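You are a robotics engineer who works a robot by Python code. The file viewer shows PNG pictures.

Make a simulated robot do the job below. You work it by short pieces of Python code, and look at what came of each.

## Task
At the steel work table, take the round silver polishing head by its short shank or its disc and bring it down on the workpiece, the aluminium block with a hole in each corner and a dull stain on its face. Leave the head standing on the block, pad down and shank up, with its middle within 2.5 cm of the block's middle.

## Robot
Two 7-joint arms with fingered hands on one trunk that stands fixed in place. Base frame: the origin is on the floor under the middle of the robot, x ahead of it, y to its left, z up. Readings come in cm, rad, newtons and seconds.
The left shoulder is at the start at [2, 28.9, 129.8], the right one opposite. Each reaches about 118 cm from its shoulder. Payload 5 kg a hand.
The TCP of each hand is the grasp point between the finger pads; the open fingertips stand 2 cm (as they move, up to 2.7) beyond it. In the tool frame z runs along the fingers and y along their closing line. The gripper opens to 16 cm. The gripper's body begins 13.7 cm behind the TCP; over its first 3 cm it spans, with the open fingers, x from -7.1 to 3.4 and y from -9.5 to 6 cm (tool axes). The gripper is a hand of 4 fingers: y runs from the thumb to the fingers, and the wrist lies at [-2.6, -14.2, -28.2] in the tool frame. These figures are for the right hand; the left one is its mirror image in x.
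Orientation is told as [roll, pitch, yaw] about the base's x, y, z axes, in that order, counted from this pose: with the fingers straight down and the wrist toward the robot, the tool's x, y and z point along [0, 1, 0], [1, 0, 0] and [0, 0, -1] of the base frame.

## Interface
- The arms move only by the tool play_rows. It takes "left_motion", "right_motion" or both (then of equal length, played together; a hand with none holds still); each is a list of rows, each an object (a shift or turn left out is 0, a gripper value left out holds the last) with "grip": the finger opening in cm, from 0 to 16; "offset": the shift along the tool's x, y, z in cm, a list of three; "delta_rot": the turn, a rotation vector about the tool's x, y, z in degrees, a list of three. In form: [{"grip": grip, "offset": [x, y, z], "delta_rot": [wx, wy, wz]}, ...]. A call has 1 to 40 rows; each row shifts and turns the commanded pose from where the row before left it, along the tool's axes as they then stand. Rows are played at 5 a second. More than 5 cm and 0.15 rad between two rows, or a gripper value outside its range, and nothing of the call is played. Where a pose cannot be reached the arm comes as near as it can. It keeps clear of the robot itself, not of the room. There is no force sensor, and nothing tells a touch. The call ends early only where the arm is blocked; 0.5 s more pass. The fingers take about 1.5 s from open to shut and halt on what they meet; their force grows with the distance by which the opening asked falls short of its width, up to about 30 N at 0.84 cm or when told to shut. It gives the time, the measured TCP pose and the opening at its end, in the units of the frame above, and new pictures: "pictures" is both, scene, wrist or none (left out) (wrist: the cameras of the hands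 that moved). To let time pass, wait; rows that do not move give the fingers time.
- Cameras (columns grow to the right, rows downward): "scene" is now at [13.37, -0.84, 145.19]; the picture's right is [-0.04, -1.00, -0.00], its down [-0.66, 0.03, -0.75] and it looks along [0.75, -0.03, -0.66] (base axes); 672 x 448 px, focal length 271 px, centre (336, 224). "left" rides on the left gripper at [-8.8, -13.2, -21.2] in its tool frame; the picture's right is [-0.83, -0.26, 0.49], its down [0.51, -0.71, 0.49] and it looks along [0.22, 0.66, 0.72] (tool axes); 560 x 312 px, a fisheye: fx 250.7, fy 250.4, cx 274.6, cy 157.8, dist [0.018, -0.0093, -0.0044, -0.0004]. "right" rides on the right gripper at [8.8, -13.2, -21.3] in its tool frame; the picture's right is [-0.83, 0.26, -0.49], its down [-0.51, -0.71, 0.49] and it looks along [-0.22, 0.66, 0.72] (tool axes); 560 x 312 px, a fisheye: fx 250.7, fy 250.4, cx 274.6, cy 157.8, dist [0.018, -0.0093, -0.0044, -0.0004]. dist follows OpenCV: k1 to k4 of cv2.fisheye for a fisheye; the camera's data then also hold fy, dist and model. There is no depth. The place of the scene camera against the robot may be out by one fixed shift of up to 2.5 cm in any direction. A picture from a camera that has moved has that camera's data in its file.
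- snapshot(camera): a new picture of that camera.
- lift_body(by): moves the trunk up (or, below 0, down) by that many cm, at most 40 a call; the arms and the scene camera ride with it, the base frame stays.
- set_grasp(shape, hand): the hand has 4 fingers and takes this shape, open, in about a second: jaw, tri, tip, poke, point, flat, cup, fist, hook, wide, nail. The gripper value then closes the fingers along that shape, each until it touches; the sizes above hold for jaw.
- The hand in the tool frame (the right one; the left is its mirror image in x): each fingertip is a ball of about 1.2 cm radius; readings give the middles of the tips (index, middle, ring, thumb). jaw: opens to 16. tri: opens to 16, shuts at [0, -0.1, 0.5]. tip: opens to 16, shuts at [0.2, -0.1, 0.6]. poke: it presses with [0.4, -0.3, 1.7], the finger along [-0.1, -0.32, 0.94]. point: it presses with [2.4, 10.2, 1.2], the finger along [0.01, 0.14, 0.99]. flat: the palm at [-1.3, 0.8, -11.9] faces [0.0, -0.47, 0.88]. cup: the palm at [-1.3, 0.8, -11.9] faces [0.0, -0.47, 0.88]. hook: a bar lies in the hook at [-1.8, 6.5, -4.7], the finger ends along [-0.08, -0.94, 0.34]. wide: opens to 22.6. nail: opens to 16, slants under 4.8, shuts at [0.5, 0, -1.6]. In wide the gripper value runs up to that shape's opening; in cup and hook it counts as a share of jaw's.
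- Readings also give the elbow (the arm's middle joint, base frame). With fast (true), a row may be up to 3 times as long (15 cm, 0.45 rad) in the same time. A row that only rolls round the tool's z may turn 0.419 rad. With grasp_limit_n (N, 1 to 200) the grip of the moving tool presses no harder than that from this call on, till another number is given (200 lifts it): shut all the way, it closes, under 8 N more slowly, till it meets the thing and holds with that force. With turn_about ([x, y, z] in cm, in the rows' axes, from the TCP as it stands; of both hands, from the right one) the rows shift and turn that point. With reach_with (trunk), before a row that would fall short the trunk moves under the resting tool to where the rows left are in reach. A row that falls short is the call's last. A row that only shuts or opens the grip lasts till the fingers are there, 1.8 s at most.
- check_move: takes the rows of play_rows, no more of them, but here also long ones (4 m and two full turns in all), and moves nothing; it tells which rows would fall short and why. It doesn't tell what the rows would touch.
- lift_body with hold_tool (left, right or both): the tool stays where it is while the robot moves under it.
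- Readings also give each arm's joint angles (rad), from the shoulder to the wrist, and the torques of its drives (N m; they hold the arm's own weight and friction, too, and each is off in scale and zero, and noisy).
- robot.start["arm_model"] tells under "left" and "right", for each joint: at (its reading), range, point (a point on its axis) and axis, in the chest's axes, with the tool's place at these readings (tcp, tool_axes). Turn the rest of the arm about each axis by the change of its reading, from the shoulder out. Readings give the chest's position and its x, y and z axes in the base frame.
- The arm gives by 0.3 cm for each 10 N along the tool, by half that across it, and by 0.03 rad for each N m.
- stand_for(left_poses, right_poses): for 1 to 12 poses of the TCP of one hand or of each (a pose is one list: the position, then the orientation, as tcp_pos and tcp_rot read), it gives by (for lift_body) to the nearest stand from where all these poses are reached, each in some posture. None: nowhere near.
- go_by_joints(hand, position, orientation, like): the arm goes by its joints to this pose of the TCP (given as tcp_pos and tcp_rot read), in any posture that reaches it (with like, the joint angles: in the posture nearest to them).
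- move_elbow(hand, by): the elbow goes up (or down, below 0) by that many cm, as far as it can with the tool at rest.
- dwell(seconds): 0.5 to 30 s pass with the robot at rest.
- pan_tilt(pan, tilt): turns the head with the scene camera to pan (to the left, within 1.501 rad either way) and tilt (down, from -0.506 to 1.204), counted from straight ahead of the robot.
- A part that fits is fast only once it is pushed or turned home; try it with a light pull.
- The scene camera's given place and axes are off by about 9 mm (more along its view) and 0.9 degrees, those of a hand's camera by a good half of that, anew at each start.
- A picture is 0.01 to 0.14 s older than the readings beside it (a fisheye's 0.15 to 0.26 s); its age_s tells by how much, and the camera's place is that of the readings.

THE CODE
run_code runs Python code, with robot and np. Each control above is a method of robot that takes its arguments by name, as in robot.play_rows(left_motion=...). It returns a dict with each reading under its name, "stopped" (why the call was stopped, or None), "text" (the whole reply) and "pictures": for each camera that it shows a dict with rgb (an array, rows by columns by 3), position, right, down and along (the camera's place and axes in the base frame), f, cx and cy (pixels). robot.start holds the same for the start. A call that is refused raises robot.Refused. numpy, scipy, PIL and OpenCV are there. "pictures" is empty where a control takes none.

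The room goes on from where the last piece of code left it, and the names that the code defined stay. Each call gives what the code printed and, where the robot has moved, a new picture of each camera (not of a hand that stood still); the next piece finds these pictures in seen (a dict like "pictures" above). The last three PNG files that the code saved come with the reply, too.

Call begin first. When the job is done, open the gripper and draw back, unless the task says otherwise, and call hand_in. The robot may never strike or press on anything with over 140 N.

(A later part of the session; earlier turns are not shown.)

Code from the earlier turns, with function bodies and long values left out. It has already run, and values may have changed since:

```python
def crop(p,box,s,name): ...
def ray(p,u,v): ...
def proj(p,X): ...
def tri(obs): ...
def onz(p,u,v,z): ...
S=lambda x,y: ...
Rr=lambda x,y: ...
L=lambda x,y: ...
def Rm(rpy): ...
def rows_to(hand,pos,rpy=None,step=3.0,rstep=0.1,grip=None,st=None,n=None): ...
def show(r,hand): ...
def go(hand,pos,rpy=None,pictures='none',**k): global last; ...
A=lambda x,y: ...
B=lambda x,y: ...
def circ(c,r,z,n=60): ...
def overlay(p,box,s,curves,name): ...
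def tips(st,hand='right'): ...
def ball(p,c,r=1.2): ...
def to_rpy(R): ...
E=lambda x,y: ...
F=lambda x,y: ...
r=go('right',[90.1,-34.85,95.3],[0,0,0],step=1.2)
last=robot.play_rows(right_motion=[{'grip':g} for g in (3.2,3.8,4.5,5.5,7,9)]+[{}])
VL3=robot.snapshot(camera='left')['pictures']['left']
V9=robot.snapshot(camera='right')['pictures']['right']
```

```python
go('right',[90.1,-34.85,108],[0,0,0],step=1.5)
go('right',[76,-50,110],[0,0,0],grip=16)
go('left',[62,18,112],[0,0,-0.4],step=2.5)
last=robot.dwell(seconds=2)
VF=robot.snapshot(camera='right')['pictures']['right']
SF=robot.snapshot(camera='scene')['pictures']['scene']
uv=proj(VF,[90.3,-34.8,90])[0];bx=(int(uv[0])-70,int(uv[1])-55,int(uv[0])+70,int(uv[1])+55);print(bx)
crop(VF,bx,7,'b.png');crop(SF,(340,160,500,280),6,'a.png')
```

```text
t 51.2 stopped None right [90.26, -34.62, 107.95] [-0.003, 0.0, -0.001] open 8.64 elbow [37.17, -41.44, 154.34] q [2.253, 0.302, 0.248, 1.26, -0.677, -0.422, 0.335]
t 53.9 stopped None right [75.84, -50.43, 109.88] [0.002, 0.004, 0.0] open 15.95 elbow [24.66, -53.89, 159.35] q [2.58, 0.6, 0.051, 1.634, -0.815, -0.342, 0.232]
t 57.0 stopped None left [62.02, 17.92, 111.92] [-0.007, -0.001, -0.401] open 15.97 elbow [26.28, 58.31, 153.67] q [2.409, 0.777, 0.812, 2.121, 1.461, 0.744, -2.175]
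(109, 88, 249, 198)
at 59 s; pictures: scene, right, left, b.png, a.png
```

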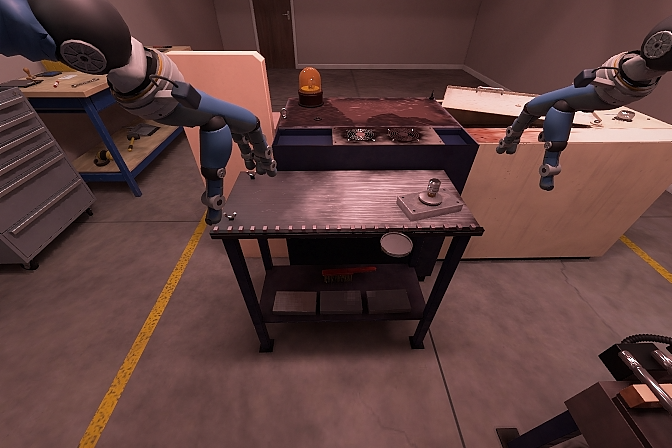

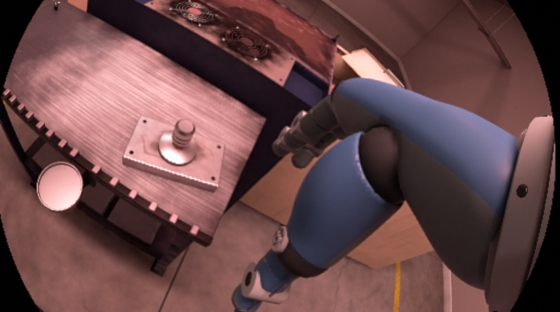

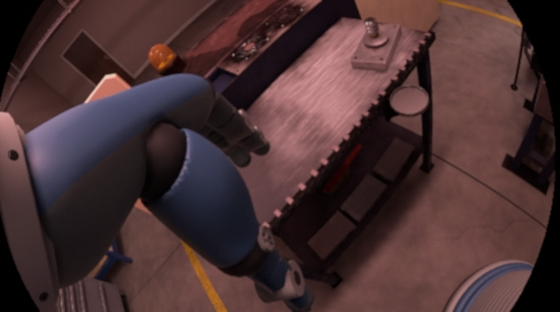

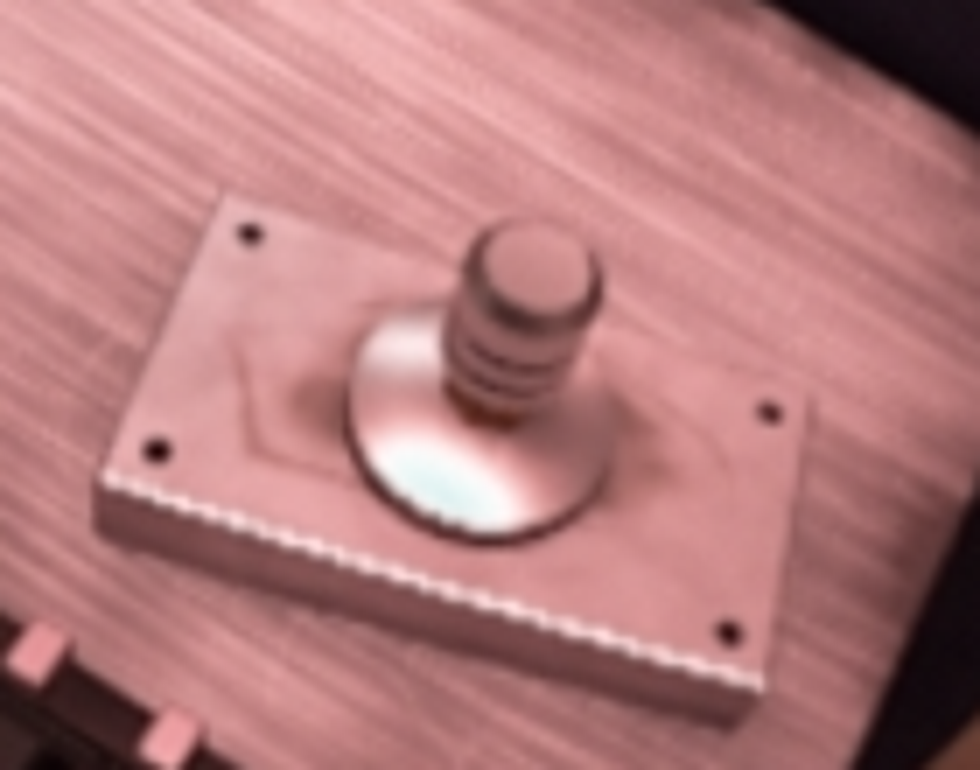

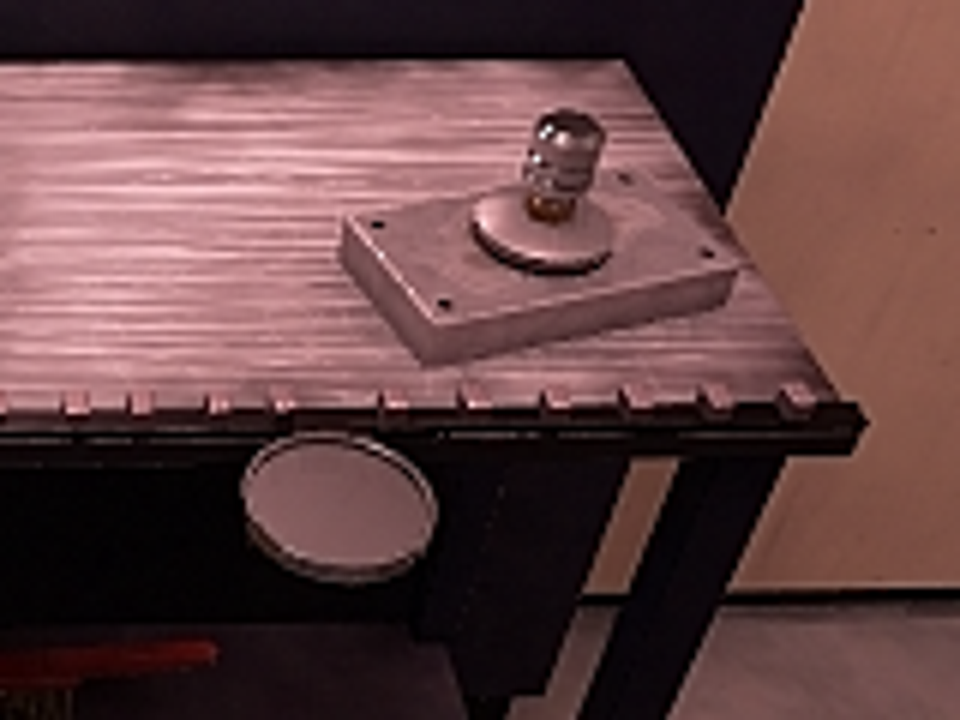

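```python
Q=lambda x,y:(VF,109+x/7-.5,88+y/7-.5)
m=np.mean([onz(*Q(*q),88.0) for q in [(249,234),(157,451),(729,632),(769,411)]],0)
t=onz(*Q(535,268),88.0+7.8);d=onz(*Q(484,422),89.0)
print(m,t,d,np.linalg.norm((t-m)[:2]),np.linalg.norm((d-m)[:2]))
```

```text
[ 90.1325 -34.6775  88.    ] [ 90.18 -34.72  95.8 ] [ 89.81 -34.89  89.  ] 0.06373774391991789 0.3862156133560547
at 59 s; pictures: none, as the robot has not moved
```

Request:
hand_in()

```text
Handed in.
```

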